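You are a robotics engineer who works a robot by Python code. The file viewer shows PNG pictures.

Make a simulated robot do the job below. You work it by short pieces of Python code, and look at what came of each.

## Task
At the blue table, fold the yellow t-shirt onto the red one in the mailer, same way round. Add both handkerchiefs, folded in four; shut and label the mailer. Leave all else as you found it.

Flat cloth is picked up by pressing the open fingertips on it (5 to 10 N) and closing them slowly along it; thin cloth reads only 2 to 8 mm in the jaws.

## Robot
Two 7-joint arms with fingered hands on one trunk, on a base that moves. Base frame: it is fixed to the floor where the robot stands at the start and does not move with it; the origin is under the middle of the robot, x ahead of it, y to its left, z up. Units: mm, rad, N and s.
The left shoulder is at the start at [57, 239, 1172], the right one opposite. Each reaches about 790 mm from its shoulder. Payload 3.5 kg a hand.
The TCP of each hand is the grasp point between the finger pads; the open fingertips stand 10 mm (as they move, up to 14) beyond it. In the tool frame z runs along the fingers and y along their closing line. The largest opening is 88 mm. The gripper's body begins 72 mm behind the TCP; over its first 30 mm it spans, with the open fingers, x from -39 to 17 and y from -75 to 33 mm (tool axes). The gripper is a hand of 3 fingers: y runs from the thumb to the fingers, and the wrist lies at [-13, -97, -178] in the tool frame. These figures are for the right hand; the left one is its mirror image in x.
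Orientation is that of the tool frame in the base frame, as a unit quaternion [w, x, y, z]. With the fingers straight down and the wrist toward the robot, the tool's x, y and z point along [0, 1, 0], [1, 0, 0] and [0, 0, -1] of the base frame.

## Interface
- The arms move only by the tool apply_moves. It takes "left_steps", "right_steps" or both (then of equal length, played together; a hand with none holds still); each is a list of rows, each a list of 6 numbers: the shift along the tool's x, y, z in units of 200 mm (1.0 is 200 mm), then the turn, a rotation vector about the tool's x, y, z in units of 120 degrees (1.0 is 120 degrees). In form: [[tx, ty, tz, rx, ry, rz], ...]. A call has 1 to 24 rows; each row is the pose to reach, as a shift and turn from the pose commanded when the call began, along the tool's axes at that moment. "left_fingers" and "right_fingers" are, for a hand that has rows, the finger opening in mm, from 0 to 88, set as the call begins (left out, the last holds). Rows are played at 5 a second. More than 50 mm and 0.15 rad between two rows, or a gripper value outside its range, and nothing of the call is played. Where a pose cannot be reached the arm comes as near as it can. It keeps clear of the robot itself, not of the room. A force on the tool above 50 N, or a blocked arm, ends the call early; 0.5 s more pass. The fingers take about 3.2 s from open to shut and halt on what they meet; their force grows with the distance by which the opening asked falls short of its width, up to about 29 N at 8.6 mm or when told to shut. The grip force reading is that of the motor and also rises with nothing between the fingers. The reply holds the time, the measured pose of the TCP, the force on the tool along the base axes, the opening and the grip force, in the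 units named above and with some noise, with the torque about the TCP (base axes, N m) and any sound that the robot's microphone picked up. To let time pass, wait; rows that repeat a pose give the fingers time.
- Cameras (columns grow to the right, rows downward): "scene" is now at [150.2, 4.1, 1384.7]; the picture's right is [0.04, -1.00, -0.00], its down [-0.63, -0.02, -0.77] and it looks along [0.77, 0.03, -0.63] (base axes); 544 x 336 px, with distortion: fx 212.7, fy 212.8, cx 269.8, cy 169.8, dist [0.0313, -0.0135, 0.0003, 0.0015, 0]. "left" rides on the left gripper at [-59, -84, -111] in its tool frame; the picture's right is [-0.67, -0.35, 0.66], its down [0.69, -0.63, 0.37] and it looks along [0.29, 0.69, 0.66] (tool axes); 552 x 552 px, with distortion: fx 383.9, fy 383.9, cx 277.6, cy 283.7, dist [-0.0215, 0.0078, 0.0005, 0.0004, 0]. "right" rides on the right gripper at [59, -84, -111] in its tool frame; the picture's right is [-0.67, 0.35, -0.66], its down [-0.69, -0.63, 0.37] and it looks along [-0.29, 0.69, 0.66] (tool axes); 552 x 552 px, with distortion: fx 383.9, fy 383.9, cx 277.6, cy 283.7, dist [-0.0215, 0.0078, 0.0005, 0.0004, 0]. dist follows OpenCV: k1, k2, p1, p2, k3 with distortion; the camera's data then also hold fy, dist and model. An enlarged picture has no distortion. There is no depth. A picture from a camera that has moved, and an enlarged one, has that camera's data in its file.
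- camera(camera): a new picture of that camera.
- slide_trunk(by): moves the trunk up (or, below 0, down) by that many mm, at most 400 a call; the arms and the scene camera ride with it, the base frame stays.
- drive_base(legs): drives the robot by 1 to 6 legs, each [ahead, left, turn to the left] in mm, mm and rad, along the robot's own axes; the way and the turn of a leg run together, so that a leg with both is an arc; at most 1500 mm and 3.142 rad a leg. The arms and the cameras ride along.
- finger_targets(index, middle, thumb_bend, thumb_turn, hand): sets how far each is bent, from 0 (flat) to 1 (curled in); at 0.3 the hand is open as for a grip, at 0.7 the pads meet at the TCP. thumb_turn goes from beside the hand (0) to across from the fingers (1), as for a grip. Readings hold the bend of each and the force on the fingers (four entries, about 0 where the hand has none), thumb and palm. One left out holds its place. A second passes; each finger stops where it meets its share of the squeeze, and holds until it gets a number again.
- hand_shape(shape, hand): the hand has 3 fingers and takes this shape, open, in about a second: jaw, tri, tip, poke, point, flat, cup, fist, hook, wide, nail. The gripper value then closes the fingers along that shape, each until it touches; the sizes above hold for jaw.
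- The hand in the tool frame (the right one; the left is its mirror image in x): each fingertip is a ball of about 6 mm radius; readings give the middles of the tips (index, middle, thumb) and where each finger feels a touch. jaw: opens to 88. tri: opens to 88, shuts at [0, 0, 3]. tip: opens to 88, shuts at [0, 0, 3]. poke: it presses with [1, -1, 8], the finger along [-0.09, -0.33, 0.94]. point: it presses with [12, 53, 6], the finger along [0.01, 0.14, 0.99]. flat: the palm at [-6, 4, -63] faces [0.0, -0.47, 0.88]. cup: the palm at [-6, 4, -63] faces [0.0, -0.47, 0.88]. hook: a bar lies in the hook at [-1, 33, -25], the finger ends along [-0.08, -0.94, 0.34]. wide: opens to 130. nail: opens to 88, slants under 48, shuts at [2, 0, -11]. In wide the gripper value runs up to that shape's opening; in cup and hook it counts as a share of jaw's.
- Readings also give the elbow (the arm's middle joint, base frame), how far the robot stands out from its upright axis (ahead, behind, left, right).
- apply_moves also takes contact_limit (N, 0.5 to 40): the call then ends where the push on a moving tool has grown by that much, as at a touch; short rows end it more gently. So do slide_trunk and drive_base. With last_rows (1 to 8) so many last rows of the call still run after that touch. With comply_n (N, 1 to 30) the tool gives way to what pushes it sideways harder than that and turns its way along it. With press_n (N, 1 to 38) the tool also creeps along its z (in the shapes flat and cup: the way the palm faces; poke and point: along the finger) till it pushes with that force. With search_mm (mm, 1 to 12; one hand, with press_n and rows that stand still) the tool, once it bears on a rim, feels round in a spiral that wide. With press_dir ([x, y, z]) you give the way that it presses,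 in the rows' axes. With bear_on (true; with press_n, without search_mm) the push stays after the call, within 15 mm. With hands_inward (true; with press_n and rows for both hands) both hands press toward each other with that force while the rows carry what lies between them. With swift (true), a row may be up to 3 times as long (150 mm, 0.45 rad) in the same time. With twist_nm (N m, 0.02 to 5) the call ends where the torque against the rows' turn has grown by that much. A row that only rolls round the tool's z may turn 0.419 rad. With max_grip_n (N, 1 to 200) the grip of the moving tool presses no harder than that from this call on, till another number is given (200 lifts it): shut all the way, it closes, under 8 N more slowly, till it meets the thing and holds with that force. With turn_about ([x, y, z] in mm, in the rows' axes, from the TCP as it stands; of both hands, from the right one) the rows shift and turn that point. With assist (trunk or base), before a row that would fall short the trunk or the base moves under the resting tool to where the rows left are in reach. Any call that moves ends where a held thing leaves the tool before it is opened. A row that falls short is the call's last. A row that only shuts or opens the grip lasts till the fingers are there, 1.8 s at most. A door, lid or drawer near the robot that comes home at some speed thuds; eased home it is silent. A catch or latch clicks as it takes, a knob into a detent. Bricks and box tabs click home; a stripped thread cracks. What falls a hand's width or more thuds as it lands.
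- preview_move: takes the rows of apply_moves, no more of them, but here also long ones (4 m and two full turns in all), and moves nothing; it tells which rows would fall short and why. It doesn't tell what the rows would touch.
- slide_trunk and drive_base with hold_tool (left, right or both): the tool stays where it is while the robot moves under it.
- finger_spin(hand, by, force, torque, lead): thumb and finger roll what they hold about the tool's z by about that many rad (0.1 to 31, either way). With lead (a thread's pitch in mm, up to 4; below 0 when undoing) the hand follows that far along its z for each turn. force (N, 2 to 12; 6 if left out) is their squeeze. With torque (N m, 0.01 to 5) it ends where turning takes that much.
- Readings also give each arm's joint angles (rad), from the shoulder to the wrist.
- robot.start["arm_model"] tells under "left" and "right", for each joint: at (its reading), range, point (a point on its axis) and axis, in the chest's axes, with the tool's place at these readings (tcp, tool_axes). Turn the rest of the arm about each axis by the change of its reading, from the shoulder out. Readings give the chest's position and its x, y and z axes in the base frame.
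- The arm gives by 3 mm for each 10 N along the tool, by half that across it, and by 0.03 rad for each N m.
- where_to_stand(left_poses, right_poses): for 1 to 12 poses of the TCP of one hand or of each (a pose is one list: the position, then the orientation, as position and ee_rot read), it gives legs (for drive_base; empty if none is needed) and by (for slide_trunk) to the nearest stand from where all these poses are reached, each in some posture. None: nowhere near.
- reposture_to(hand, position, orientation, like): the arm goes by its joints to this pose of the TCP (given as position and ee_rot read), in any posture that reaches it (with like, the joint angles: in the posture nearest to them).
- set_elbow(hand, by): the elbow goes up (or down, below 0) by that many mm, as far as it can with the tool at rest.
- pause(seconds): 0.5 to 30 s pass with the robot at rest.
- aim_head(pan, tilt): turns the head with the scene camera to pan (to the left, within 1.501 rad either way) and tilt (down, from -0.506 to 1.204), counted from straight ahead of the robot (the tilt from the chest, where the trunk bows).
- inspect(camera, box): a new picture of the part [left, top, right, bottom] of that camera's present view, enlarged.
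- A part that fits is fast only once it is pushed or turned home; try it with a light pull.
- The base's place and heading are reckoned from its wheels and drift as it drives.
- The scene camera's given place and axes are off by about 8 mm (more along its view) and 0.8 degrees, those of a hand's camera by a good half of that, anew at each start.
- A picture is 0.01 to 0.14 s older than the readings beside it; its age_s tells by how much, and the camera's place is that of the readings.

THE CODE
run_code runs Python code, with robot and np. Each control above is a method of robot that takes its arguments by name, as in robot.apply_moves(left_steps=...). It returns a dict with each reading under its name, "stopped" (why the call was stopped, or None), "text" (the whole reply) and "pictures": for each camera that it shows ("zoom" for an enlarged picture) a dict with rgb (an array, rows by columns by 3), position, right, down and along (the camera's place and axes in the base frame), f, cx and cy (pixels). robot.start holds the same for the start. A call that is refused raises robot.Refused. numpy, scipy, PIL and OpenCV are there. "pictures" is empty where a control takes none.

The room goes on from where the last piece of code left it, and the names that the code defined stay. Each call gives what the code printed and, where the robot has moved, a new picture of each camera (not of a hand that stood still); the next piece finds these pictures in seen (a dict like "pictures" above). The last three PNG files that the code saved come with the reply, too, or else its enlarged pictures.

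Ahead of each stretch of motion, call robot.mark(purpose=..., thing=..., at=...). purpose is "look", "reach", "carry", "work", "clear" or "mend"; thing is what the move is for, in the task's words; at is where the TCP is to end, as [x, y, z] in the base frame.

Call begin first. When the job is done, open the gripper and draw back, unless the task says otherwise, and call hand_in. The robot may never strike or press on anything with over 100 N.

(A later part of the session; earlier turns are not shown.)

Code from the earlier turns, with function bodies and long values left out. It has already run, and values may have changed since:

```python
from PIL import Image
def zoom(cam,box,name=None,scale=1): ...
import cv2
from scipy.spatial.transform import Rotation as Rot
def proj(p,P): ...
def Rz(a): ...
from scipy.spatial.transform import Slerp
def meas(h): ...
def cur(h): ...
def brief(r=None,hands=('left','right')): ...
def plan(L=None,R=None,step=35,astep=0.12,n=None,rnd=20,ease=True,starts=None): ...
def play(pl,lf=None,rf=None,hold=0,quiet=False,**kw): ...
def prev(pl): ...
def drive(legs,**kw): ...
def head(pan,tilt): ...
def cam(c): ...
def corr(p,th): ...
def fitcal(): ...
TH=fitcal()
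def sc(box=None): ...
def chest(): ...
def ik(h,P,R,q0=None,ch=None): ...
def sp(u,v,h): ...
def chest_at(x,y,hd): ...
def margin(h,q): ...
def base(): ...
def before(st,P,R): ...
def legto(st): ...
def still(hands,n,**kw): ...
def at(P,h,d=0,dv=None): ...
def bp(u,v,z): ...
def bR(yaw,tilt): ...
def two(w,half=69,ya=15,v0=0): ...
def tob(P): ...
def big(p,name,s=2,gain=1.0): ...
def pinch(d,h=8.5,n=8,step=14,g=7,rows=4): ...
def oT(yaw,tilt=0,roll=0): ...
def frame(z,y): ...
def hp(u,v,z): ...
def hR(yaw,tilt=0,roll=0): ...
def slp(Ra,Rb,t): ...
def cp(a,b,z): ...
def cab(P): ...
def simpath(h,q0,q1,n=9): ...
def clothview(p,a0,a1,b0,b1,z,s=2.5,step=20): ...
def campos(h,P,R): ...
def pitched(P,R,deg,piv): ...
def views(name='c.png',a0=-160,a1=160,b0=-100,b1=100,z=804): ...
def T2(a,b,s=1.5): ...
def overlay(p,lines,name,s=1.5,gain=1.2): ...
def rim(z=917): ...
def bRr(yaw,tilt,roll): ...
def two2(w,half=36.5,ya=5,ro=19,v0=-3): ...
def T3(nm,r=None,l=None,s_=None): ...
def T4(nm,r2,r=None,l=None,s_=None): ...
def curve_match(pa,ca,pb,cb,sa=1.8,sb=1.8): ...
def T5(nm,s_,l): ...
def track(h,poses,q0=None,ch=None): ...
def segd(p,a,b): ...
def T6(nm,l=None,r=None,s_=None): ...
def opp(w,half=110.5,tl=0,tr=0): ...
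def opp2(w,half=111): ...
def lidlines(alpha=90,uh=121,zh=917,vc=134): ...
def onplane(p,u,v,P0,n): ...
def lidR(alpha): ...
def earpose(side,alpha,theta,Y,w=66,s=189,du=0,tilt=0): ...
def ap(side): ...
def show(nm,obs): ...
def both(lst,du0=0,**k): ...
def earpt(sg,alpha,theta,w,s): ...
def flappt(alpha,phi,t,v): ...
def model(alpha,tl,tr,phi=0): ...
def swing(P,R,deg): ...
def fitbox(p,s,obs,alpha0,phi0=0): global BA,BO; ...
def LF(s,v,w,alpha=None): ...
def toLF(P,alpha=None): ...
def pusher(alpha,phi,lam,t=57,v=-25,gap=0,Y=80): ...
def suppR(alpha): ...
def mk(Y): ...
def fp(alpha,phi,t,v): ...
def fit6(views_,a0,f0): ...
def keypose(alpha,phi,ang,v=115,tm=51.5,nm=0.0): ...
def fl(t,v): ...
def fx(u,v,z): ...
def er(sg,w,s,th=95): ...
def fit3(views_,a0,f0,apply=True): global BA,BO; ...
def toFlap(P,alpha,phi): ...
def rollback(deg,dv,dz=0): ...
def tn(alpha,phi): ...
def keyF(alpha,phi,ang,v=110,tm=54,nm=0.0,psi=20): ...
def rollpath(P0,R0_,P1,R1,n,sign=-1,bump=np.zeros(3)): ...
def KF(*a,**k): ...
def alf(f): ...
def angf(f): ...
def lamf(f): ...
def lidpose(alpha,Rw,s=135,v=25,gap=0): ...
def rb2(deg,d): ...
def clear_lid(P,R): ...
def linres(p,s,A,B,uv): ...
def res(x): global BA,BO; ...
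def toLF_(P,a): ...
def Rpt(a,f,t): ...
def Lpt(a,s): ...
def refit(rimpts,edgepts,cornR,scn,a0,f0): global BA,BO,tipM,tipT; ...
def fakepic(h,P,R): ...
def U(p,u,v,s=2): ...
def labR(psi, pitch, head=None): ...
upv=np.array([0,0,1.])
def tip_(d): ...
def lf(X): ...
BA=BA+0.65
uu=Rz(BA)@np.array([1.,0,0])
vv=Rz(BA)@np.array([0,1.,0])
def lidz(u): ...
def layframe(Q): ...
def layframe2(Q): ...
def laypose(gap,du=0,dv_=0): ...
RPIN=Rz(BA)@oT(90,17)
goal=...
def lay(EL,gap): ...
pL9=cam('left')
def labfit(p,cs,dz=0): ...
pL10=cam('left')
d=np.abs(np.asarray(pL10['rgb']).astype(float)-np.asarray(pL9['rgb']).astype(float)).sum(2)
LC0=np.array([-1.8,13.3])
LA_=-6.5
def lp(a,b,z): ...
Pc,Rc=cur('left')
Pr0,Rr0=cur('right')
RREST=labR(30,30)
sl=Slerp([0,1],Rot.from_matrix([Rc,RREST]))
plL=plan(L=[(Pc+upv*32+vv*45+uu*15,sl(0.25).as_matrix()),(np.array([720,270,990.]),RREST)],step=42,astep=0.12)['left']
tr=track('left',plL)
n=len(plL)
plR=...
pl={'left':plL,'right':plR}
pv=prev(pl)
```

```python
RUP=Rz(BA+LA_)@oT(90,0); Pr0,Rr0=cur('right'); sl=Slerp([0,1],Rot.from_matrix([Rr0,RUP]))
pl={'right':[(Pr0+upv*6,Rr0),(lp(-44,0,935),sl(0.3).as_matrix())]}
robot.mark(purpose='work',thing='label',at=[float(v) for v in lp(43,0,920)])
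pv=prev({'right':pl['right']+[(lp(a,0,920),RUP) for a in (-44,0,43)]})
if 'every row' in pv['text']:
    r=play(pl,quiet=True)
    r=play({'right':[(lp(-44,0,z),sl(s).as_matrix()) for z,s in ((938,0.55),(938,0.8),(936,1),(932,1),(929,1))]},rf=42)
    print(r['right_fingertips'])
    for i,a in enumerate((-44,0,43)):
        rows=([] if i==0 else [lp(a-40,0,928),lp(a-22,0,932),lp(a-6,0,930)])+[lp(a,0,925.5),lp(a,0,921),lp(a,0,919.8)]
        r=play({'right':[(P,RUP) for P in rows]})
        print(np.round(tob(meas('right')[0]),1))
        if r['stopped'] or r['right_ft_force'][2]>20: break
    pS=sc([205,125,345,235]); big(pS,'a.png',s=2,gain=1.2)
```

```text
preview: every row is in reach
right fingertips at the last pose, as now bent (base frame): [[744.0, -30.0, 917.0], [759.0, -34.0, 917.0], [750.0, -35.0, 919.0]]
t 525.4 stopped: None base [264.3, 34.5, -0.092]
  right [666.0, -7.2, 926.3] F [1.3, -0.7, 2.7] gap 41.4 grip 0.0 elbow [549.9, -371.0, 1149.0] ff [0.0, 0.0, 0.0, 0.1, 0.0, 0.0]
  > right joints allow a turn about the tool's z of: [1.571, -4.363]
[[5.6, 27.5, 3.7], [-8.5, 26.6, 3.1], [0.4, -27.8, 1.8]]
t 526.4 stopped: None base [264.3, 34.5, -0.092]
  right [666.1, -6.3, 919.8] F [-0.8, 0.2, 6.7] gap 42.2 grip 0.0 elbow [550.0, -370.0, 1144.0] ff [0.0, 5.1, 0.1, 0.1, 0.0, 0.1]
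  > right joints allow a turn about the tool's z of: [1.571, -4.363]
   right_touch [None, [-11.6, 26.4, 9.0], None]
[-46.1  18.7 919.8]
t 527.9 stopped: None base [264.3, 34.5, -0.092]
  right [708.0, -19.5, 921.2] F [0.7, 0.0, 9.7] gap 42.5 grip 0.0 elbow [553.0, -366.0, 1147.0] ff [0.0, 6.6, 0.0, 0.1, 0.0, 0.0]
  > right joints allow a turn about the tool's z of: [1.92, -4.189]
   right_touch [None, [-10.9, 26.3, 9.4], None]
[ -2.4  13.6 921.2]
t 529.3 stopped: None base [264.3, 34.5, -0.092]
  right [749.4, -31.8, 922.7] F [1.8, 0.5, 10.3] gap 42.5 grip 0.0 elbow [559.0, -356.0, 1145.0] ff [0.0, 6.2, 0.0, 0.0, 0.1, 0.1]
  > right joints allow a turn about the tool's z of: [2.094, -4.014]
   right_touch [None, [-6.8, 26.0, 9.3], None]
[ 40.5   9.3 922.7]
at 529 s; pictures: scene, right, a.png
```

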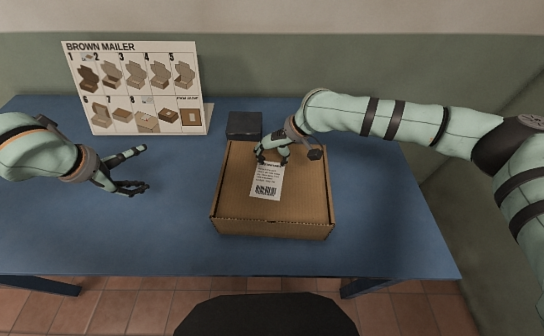

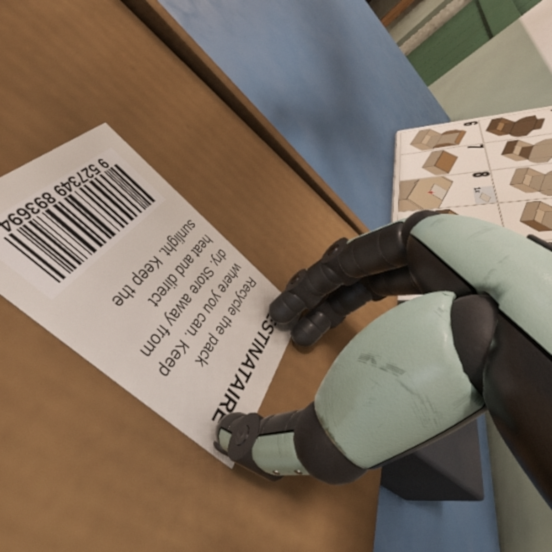

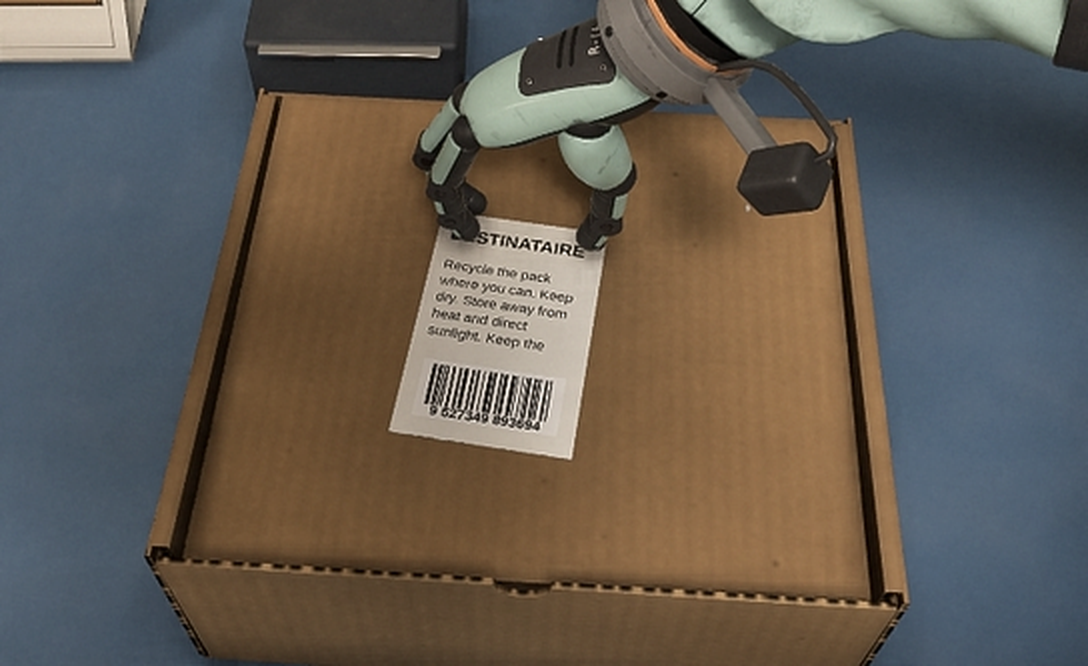

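```python
RT=Rz(BA+LA_)@oT(90,6)
robot.mark(purpose='work',thing='label',at=[float(v) for v in lp(-46,0,921)])
for a,prv in ((0,43),(-46,0)):
    rows=[lp(prv-3,0,929),lp((prv+a)/2,0,933),lp(a+5,0,931),lp(a,0,926.5),lp(a,0,922),lp(a,0,920.6)]
    r=play({'right':[(P,RT) for P in rows]})
    if r['stopped']: break
Pr0,Rr0=cur('right')
RREST_R=Rz(BA)@oT(50,25)
pl=plan(R=[(Pr0+upv*45-vv*12,Slerp([0,1],Rot.from_matrix([Rr0,RREST_R]))(0.1).as_matrix()),(np.array([690,-290,1030.]),RREST_R)],step=42,astep=0.12)
pv=prev(pl)
if 'every row' in pv['text']:
    robot.mark(purpose='clear',thing='mailer',at=[690.,-290.,1030.])
    r=play({'right':pl['right'][:2]},quiet=True)
    r=play({'right':pl['right'][2:]},rf=88); brief(r)
pS=sc([195,115,355,250]); big(pS,'a.png',s=2,gain=1.2)
```

```text
t 530.6 stopped: None base [264.3, 34.5, -0.092]
  right [707.1, -20.3, 923.5] F [1.7, -0.2, 13.7] gap 42.5 grip 0.1 elbow [541.0, -379.0, 1134.0] ff [0.0, 0.0, 0.0, 0.0, 10.6, 0.0]
  > right joints allow a turn about the tool's z of: [1.92, -4.189]
   right_touch [None, None, [2.8, -30.5, 9.0]]
t 532.3 stopped: None base [264.3, 34.5, -0.092]
  right [665.1, -6.4, 921.9] F [1.4, -2.2, 22.7] gap 42.7 grip 0.0 elbow [536.0, -383.0, 1129.0] ff [0.1, 0.0, 0.0, 0.0, 20.4, 0.0]
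  > right joints allow a turn about the tool's z of: [1.745, -4.363]
   right_touch [None, None, [0.0, -31.1, 9.3]]
preview: every row is in reach
right fingertips at the last pose, as now bent (base frame): [[708.0, -270.0, 1033.0], [716.0, -281.0, 1033.0], [674.0, -308.0, 1010.0]]
t 535.5 stopped: None base [264.3, 34.5, -0.092]
  right [690.7, -290.1, 1029.6] F [0.1, 1.6, 1.2] gap 83.4 grip 0.1 elbow [317.0, -503.0, 1242.0] ff [0.0, 0.0, 0.0, 0.0, 0.0, 0.0]
  > right joints allow a turn about the tool's z of: [0.0, -4.189]
t 535.5 stopped: None base [264.3, 34.5, -0.092]
  left [721.1, 268.0, 987.3] F [-2.8, 0.6, -1.1] gap 83.4 grip 0.0 elbow [469.0, 533.0, 1281.0] ff [0.0, 0.1, 0.0, 0.0, 0.1, 0.0]
  right [690.7, -290.1, 1029.6] F [0.1, 1.6, 1.2] gap 83.4 grip 0.1 elbow [317.0, -503.0, 1242.0] ff [0.0, 0.0, 0.0, 0.0, 0.0, 0.0]
  > right joints allow a turn about the tool's z of: [0.0, -4.189]
at 535 s; pictures: scene, right, a.png
```

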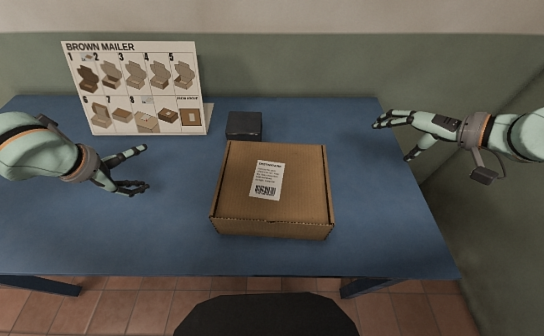

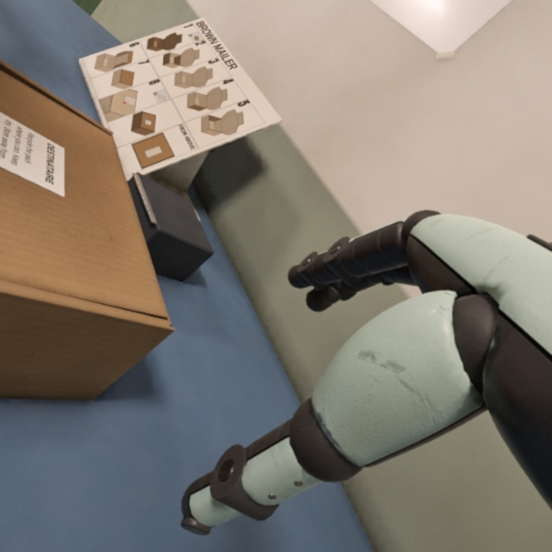

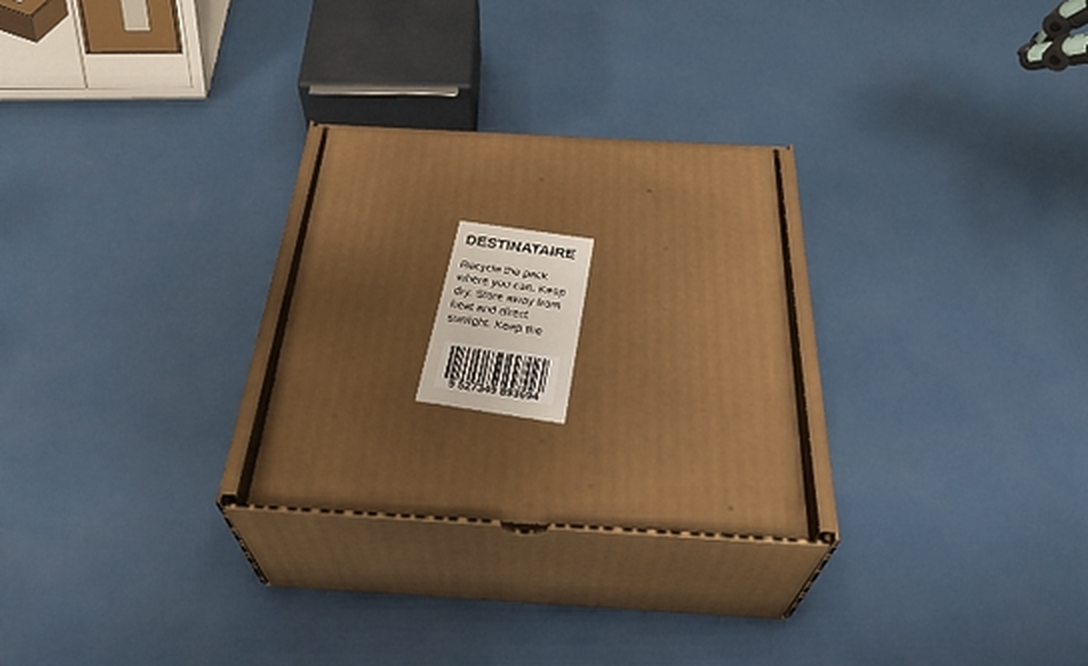

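```python
p0=corr(robot.start['pictures']['scene'],TH); pn=sc()
def topview(p,z,x0=450,x1=1150,y0=-450,y1=650,s=0.8):
    xs=np.arange(x1,x0,-1/s); ys=np.arange(y1,y0,-1/s); X,Y=np.meshgrid(xs,ys,indexing='ij')
    uv=proj(p,np.stack([X.ravel(),Y.ravel(),np.full(X.size,z)],1)).astype(np.float32).reshape(*X.shape,2)
    return np.clip(cv2.remap(np.asarray(p['rgb']).astype(np.float32),uv[...,0],uv[...,1],cv2.INTER_CUBIC)*1.3,0,255).astype(np.uint8)
big(p0,'a.png',s=2,gain=1.2)
Image.fromarray(np.vstack([topview(p0,917),topview(pn,917)])).save('b.png')
print(p0['position'])
names=[(k,np.round(v['position'])) for k,v in globals().items() if isinstance(v,dict) and 'rgb' in v and v.get('rgb') is not None and 'position' in v and v['position'][2]>1250]
print(names)
```

```text
[ 151.97   -0.36 1381.37]
[('zb', array([ 150.,    4., 1385.])), ('S1', array([ 127.,   25., 1357.])), ('zl', array([ 838.,  266., 1266.])), ('z2', array([ 355.,  453., 1369.])), ('z2c', array([ 356.,  448., 1365.])), ('sf', array([ 356.,  448., 1365.])), ('z4', array([ 458.,  472., 1354.])), ('z5', array([ 458.,  473., 1354.])), ('s4', array([ 458.,  472., 1354.])), ('zc', array([ 353.,  -12., 1492.])), ('z6', array([ 353.,  -11., 1493.])), ('z7', array([ 353.,  -12., 1492.])), ('z8', array([ 430.,  704., 1492.])), ('zp', array([ 430.,  704., 1492.])), ('zg', array([ 430.,  704., 1492.])), ('zp2', array([ 432.,  703., 1492.])), ('zr', array([ 759., -337., 1265.])), ('zs', array([ 478.,  698., 1349.])), ('sn', array([ 479.,  697., 1349.])), ('pr', array([ 521., -108., 1255.])), ('g1', array([ 467.,  735., 1395.])), ('g2', array([ 469.,  735., 1395.])), ('g3', array([ 469.,  735., 1395.])), ('g4', array([ 470.,  735., 1395.])), ('g5', array([ 469.,  736., 1395.])), ('g6', array([ 368.,   22., 1491.])), ('g7',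 array([ 370.,   21., 1490.])), ('g8', array([ 366.,   22., 1490.])), ('g9', array([ 264.,   31., 1490.])), ('g10', array([ 270.,   31., 1490.])), ('pS', array([ 391.,   19., 1381.])), ('pD', array([ 270.,   30., 1489.])), ('pC', array([ 270.,   30., 1489.])), ('pD1', array([ 271.,   31., 1490.])), ('pS1', array([ 271.,   31., 1490.])), ('pS2', array([ 393.,   19., 1380.])), ('pD3', array([ 393.,   19., 1380.])), ('pD4', array([ 393.,   18., 1380.])), ('pD5', array([ 394.,   18., 1380.])), ('pD6', array([ 394.,   18., 1380.])), ('pS7', array([ 393.,   18., 1380.])), ('pS8', array([ 393.,   17., 1380.])), ('pS9', array([ 392.,   17., 1381.])), ('p0', array([ 152.,   -0., 1381.])), ('pn', array([ 391.,   19., 1381.]))]
at 535 s; pictures: a.png, b.png
```

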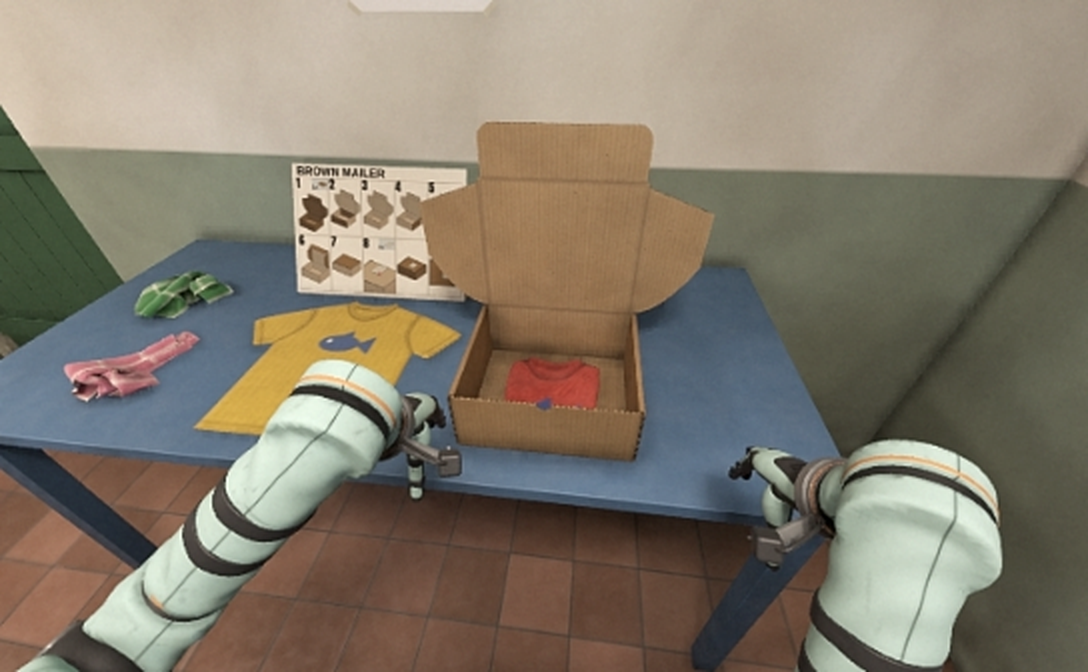

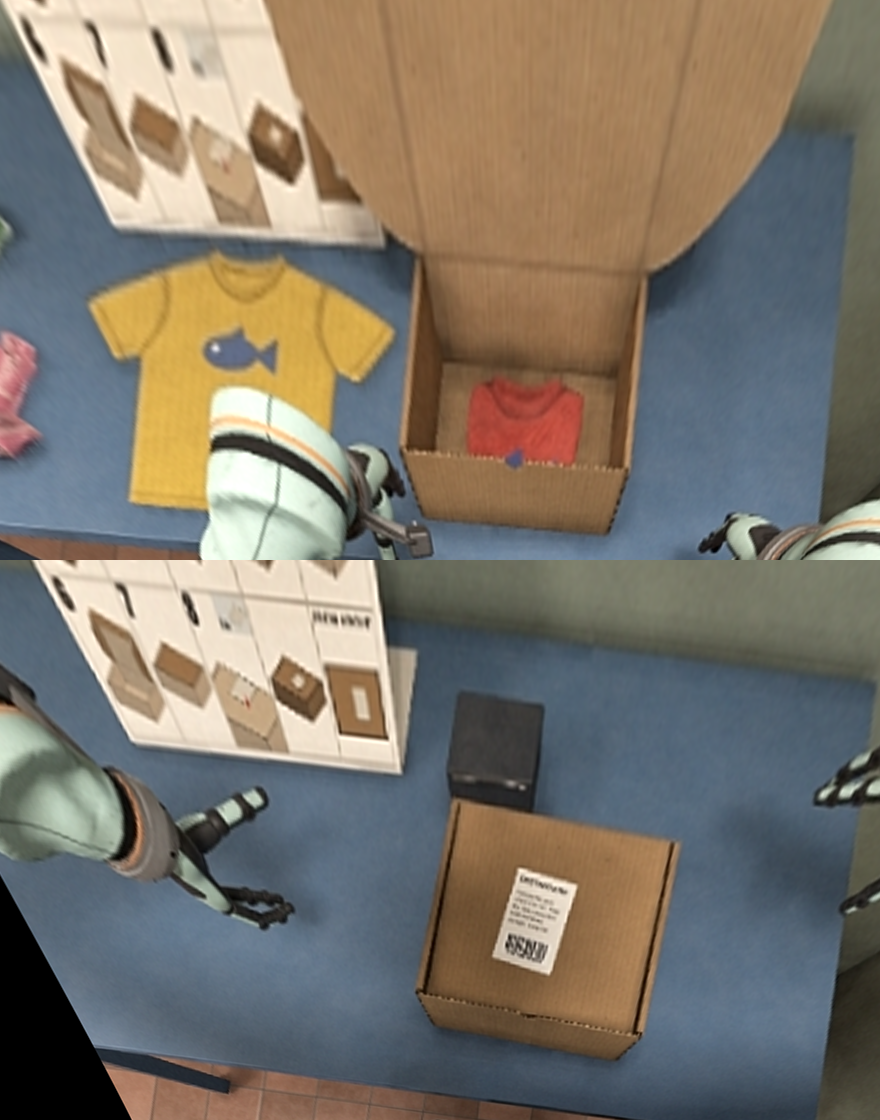

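```python
def tv(px,py,off=0,z=917,p=None):
    X=np.array([1150-(py-off)/0.8,650-px/0.8,917.])
    if z==917: return X
    o=p['position']; return o+(X-o)*(z-o[2])/(917-o[2])
A0=[tv(401,447),tv(630,470),tv(648,272),tv(415,255)]
A1=[tv(417,991,560),tv(643,1034,560),tv(680,842,560),tv(452,799,560)]
ref0=np.array([tv(113,226,0,802,p0),tv(385,249,0,802,p0),tv(853,134,0,802,p0)])[:,:2]
ref1=np.array([tv(133,743,560,802,pn),tv(402,773,560,802,pn),tv(875,680,560,802,pn)])[:,:2]
print(np.round(ref0),np.round(ref1))
c0,c1=ref0.mean(0),ref1.mean(0); H=(ref1-c1).T@(ref0-c0); U_,S_,Vt=np.linalg.svd(H); Rr_=Vt.T@U_.T
print('drift deg',np.degrees(np.arctan2(Rr_[1,0],Rr_[0,0])),'res',np.round((ref1-c1)@Rr_.T+c0-ref0,1))
B1=(np.array(A1)[:,:2]-c1)@Rr_.T+c0; B0=np.array(A0)[:,:2]
ang=lambda B: np.degrees(np.arctan2(*((B[0]+B[3]-B[1]-B[2])[::-1])))-90
print('centre',np.round(B0.mean(0)),np.round(B1.mean(0)),'shift',np.round(B1.mean(0)-B0.mean(0)),round(np.linalg.norm(B1.mean(0)-B0.mean(0))),'turn',round(ang(B1)-ang(B0),1))
pz=sc([205,190,345,245]); big(pz,'a.png',s=2,gain=1.4)
pz=zoom('right',[0,40,200,240]); big(pz,'b.png',s=1.6,gain=1.1)
```

```text
[[1045.  635.]
 [1009.  211.]
 [1188. -519.]] [[1053.  599.]
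 [1006.  179.]
 [1151. -558.]]
drift deg 2.294350136867475 res [[-2.3 -1.5]
 [ 3.6  1.5]
 [-1.3  0. ]]
centre [699.  -4.] [720. -14.] shift [ 21. -10.] 23 turn -3.5
at 535 s; pictures: a.png, b.png
```

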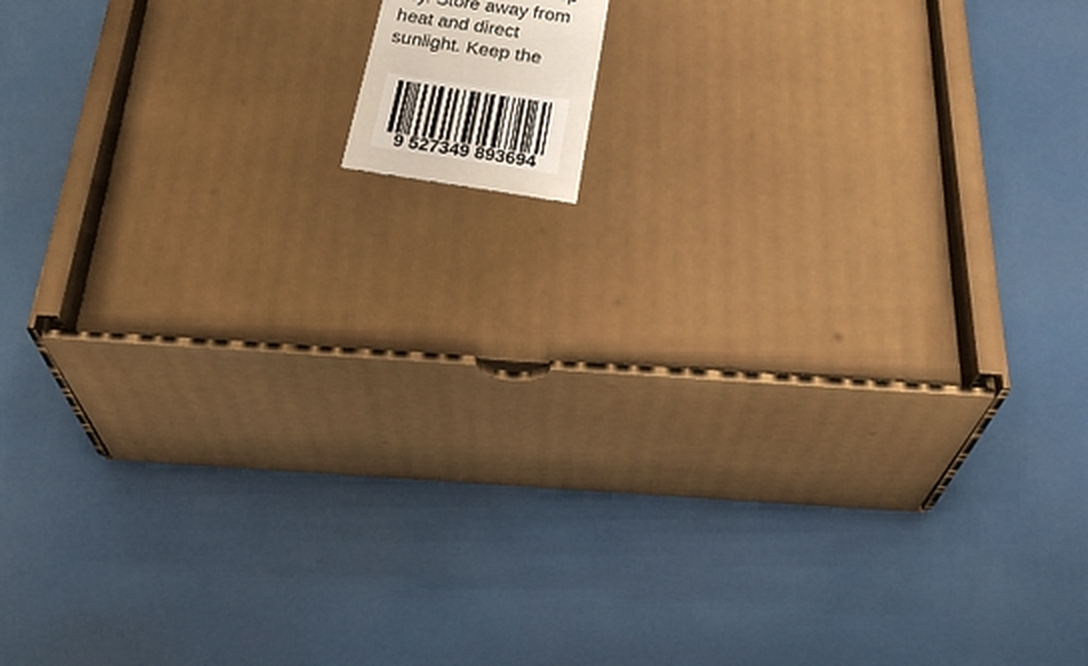

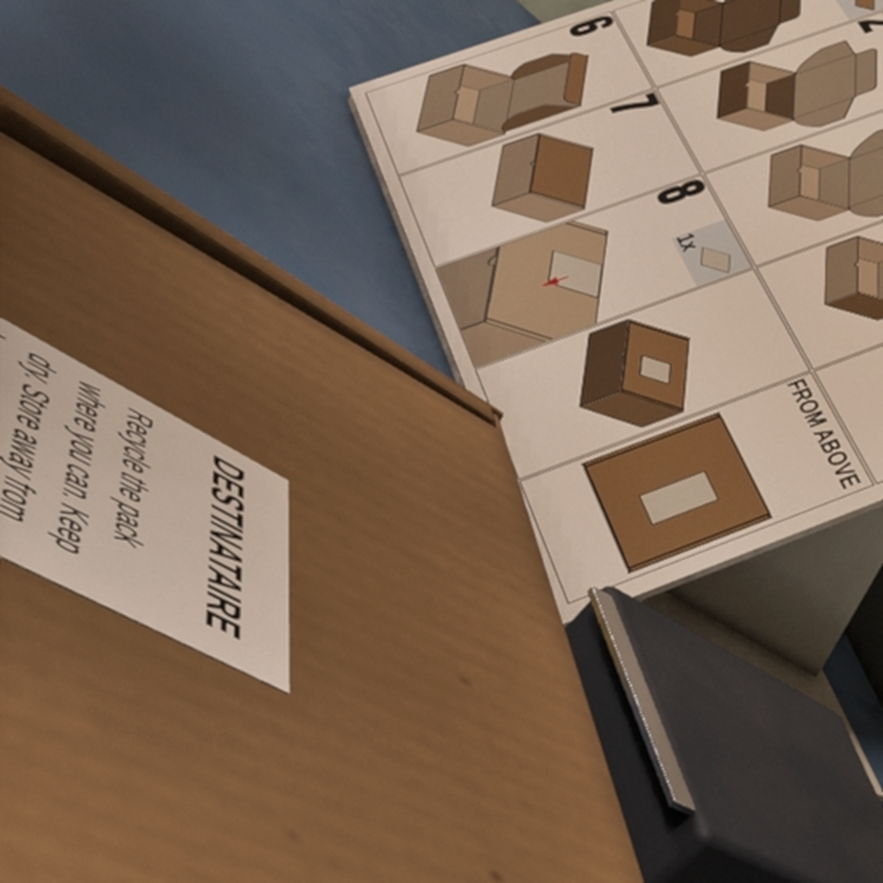

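Request:
hand_in()

```text
Handed in.
```

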